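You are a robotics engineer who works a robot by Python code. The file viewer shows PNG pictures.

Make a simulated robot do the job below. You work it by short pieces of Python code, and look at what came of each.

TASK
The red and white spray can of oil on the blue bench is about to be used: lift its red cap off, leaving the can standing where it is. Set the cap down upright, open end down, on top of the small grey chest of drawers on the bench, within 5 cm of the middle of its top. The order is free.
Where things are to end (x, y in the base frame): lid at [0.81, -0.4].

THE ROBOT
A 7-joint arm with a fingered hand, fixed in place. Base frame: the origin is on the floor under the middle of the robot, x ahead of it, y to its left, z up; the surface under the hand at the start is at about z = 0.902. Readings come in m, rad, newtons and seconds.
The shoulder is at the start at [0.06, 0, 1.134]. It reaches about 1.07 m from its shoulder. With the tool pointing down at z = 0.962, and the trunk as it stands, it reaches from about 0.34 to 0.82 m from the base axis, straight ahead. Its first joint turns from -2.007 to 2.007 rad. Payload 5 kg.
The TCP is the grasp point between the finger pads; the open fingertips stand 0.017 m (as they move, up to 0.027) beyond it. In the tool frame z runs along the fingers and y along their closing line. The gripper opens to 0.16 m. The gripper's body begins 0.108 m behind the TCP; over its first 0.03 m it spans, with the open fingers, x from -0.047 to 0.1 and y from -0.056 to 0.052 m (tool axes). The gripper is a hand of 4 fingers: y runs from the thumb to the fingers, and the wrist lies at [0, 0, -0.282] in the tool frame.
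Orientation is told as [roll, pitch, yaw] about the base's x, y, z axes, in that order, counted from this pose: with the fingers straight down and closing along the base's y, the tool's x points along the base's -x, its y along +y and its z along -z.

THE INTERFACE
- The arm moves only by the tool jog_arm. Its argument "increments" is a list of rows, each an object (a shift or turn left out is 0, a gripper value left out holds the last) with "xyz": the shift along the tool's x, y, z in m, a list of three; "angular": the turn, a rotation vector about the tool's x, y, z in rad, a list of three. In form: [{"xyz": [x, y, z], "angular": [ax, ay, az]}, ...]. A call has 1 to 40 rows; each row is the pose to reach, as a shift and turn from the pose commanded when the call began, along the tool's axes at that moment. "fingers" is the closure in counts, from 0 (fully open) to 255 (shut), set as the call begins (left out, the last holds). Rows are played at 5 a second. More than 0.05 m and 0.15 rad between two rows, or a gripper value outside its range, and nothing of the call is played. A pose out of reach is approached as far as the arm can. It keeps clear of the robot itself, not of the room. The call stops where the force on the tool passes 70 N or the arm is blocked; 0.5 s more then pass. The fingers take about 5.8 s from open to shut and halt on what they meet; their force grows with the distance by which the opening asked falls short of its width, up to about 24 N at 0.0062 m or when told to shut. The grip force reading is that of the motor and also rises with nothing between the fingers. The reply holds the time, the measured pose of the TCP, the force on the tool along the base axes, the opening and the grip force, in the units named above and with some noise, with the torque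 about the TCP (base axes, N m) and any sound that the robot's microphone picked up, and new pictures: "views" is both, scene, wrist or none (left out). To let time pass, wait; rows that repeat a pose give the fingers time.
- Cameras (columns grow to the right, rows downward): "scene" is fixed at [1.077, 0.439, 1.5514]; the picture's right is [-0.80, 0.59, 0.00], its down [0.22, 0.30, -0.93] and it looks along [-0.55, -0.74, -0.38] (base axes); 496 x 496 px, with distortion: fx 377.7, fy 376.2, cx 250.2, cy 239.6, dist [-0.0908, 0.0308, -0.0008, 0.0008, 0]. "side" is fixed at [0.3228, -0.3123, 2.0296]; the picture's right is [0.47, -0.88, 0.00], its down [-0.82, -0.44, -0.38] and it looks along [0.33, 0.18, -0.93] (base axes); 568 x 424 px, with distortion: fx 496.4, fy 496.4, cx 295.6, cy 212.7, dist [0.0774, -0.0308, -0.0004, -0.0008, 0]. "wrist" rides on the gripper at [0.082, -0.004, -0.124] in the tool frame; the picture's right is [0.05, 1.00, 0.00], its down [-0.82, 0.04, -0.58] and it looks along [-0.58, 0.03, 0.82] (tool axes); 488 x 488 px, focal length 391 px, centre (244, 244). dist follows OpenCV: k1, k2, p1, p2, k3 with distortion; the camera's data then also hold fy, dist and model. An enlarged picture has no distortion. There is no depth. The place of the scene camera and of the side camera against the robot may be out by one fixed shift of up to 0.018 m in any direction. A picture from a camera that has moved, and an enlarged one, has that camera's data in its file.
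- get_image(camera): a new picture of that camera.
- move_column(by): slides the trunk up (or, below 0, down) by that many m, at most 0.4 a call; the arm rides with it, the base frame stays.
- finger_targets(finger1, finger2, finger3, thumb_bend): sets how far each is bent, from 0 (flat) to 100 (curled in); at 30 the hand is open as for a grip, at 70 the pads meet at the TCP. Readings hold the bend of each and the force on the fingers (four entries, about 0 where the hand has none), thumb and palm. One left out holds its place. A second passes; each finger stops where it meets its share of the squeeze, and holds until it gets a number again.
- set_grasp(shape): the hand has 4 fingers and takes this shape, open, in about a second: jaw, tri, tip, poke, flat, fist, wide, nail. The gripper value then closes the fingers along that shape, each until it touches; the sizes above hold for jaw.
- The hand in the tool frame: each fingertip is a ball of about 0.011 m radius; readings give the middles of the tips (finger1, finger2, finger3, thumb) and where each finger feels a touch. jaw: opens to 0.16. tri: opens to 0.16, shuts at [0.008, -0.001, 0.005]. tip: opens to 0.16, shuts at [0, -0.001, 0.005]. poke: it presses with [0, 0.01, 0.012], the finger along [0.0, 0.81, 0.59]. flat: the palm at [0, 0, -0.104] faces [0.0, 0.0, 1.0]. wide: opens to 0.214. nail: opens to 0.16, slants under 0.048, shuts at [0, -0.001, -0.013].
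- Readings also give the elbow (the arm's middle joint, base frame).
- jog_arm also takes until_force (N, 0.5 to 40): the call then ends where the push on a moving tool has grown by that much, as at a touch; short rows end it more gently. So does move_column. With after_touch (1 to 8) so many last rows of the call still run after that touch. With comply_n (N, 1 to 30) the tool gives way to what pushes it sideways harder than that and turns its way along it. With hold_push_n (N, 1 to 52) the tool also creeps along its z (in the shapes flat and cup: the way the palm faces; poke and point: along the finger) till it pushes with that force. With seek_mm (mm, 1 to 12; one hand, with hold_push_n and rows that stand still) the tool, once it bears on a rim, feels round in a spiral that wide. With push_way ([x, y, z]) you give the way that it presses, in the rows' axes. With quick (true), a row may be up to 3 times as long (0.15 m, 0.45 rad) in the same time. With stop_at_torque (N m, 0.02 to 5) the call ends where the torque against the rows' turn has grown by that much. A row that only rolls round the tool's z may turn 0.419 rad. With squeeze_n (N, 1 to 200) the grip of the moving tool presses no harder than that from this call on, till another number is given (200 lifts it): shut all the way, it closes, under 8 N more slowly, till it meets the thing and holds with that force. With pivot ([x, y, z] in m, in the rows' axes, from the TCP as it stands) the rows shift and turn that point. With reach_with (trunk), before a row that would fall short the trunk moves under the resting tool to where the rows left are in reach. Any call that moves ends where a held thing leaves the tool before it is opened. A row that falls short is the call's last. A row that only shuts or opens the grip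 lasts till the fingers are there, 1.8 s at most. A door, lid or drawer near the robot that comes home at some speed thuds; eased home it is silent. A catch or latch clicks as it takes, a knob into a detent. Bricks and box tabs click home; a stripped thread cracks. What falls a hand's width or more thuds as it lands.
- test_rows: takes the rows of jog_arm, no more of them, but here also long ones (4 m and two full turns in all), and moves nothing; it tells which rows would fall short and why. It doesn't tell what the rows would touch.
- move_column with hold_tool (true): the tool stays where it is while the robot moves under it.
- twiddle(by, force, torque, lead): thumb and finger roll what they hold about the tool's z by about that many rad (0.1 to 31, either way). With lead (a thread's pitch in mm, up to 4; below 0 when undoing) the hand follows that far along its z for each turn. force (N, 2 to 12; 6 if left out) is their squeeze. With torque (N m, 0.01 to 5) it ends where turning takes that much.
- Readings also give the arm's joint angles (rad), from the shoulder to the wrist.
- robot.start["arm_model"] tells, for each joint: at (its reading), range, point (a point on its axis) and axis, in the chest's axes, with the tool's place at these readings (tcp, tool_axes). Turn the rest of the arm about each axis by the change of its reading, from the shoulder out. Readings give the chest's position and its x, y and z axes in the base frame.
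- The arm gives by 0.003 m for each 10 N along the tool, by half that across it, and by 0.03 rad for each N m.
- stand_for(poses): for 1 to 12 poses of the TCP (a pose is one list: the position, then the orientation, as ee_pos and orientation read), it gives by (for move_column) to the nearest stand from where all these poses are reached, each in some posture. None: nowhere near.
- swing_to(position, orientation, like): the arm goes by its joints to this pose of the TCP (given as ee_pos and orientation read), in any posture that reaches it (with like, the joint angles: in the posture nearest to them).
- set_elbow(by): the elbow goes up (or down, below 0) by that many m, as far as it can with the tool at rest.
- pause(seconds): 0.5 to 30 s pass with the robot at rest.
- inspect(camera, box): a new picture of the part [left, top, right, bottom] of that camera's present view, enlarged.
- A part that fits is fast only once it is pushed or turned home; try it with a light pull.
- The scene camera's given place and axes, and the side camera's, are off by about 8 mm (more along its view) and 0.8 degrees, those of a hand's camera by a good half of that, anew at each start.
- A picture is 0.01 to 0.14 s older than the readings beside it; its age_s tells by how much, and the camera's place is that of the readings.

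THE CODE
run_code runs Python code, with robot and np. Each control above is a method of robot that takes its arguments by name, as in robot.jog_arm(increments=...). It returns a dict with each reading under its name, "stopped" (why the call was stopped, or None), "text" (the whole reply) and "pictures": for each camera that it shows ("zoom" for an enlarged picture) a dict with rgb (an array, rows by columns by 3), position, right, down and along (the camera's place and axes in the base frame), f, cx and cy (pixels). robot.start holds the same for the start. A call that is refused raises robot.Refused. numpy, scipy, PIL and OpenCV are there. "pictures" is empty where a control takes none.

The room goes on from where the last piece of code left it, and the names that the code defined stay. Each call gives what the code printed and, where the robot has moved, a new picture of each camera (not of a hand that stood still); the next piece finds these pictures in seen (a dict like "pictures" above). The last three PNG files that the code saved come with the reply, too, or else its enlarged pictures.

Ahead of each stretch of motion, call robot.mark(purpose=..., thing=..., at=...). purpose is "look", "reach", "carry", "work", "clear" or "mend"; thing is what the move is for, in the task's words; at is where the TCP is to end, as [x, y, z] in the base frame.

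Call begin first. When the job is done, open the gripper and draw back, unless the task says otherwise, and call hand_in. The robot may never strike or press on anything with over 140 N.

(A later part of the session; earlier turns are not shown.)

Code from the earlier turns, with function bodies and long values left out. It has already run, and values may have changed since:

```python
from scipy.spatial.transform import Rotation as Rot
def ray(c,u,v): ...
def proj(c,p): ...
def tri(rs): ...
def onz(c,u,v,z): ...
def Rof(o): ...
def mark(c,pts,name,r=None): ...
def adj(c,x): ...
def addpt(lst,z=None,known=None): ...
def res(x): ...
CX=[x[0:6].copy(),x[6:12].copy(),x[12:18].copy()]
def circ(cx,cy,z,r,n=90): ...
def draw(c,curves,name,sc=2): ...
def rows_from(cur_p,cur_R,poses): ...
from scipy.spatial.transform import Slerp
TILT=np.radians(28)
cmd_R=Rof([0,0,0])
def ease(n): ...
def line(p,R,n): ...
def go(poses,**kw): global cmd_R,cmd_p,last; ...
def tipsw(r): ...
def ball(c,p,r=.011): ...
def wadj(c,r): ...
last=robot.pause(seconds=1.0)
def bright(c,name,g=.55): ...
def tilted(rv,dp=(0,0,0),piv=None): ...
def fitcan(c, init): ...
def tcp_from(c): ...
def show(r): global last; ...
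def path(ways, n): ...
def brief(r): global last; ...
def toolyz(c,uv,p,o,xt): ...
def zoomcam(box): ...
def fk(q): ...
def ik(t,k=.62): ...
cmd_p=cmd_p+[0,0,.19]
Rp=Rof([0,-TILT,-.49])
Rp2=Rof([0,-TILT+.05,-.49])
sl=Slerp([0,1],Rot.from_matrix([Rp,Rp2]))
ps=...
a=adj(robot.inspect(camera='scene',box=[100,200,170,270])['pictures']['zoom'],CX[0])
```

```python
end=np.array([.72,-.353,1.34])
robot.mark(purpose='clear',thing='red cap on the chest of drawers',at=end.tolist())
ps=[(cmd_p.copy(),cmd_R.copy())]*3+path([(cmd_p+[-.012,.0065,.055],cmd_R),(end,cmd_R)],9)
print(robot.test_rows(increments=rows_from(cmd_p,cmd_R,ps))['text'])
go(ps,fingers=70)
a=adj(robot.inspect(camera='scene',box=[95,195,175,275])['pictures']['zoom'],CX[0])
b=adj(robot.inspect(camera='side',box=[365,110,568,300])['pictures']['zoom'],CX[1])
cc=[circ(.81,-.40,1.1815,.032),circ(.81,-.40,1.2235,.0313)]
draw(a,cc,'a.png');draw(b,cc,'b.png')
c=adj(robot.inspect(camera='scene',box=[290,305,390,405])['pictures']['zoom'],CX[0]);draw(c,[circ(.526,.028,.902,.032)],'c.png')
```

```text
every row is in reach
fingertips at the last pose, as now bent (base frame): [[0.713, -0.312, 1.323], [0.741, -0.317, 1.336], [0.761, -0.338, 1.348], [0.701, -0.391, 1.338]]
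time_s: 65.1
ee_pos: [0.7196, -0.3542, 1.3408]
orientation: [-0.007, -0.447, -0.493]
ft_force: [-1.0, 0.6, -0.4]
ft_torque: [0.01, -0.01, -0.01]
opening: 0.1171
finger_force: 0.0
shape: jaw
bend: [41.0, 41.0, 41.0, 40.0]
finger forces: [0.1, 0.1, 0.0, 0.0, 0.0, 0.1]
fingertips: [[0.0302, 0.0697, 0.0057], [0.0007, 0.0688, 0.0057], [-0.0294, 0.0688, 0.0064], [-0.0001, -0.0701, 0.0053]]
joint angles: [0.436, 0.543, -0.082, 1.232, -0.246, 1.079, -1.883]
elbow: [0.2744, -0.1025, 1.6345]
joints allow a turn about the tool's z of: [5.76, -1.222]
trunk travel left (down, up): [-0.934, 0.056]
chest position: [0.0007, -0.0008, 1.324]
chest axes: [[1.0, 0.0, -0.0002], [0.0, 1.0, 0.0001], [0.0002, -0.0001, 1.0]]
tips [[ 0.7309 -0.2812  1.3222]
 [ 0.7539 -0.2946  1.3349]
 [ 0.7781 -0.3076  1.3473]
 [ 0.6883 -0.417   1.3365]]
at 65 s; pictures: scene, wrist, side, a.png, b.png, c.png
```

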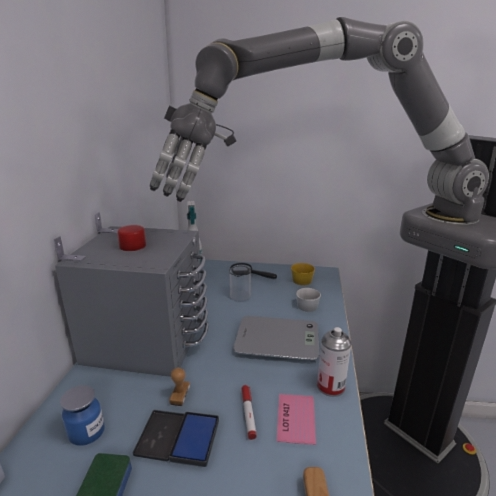

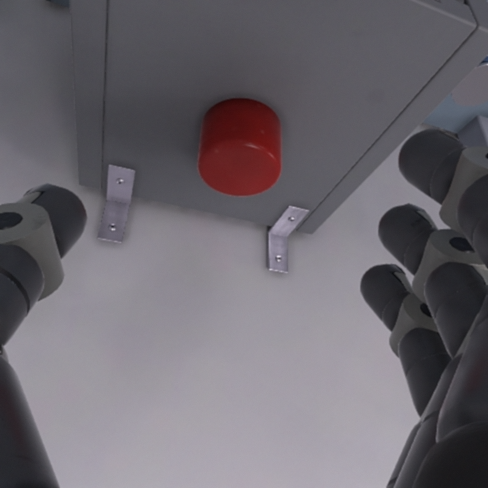

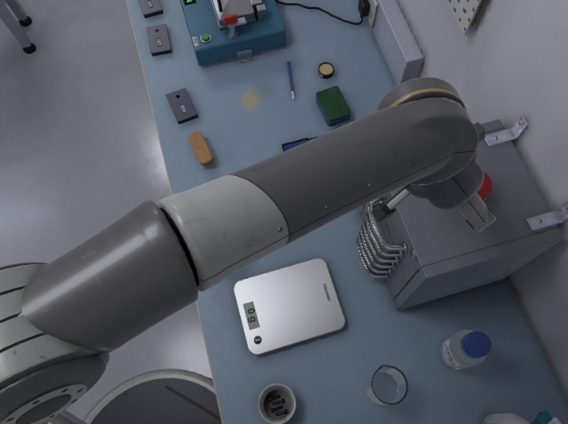

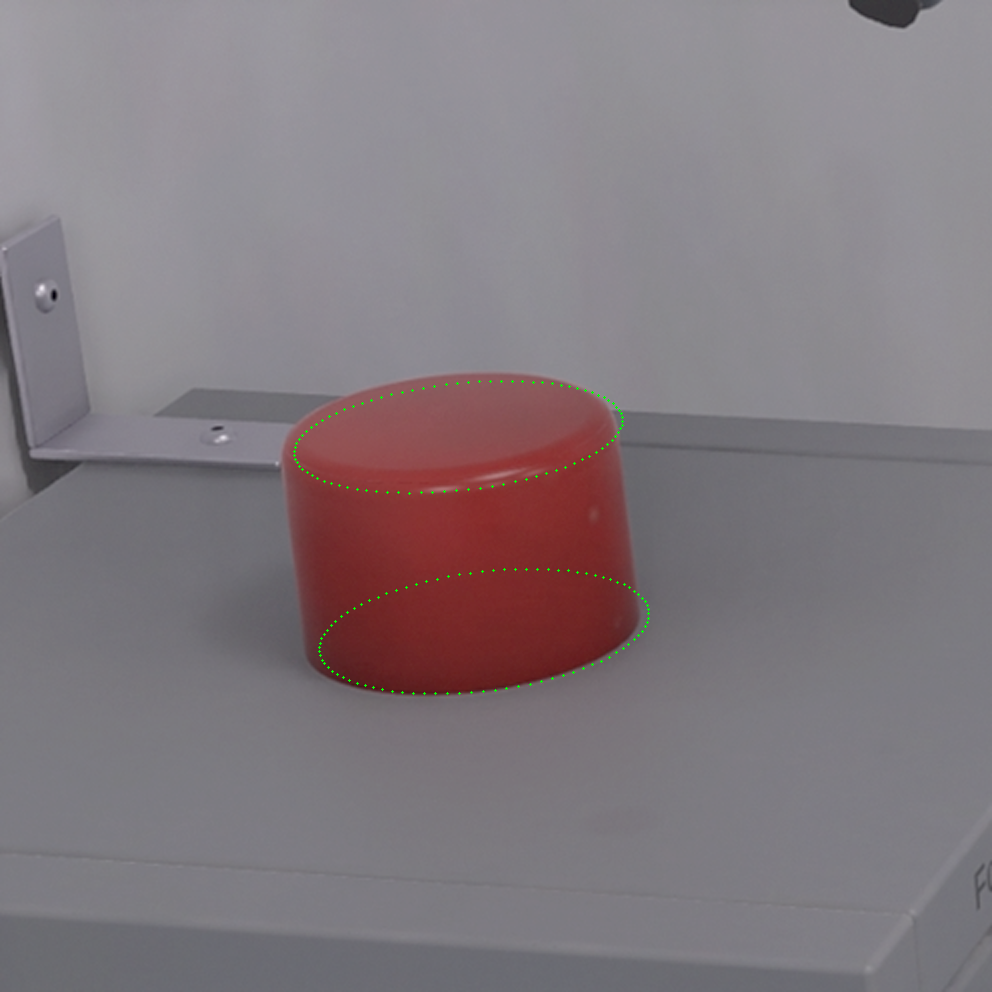

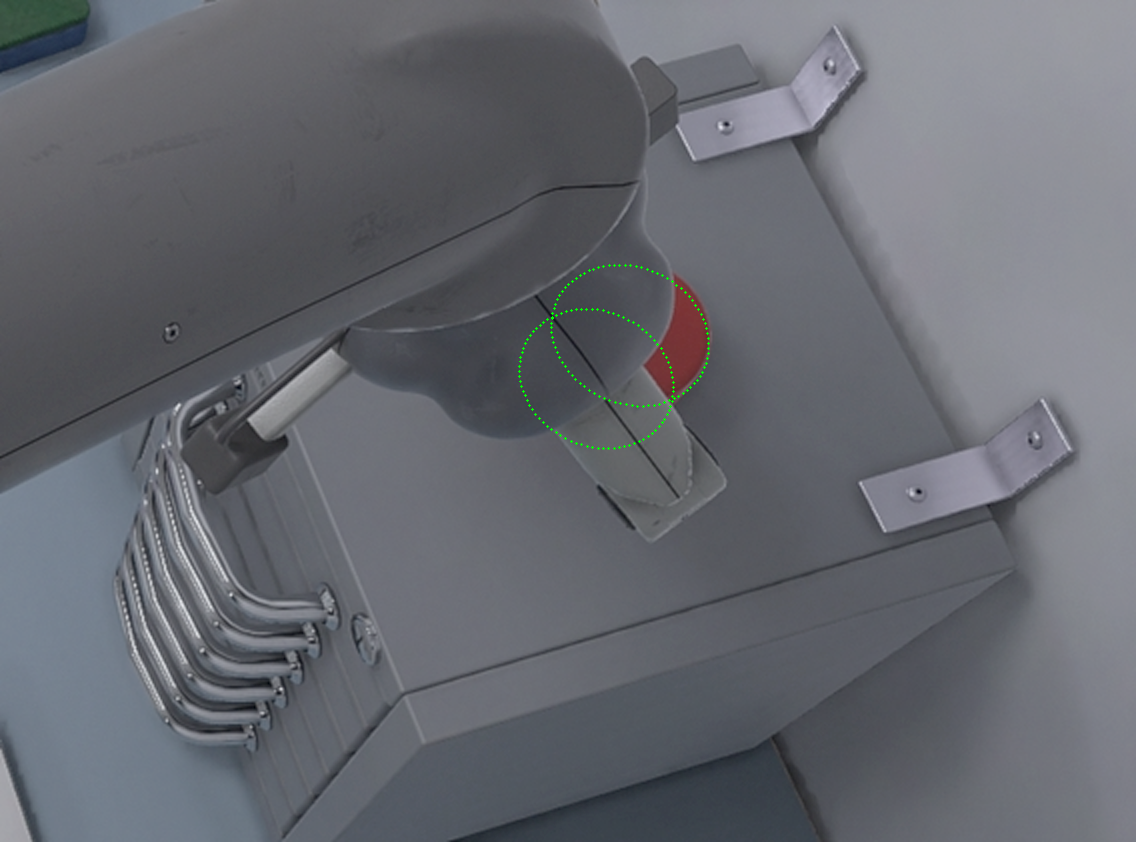

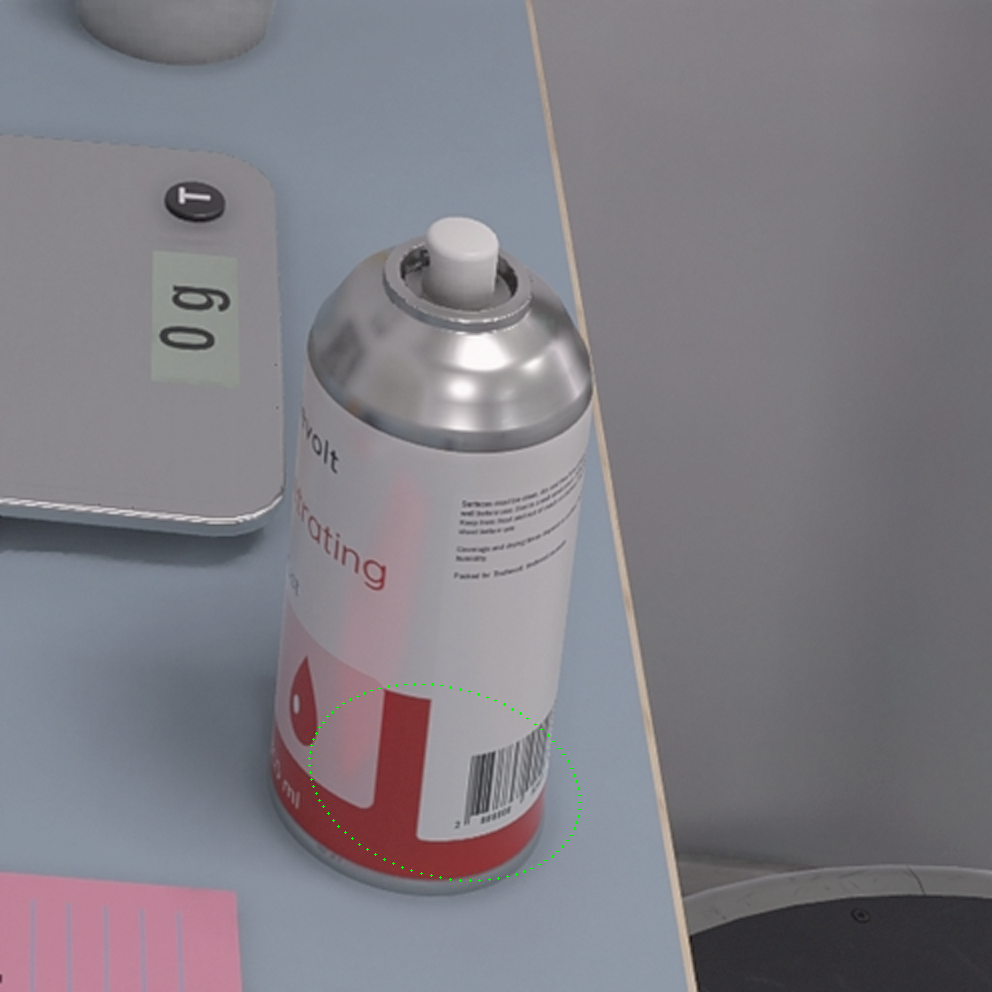

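Request:
hand_in()

```text
Handed in.
```

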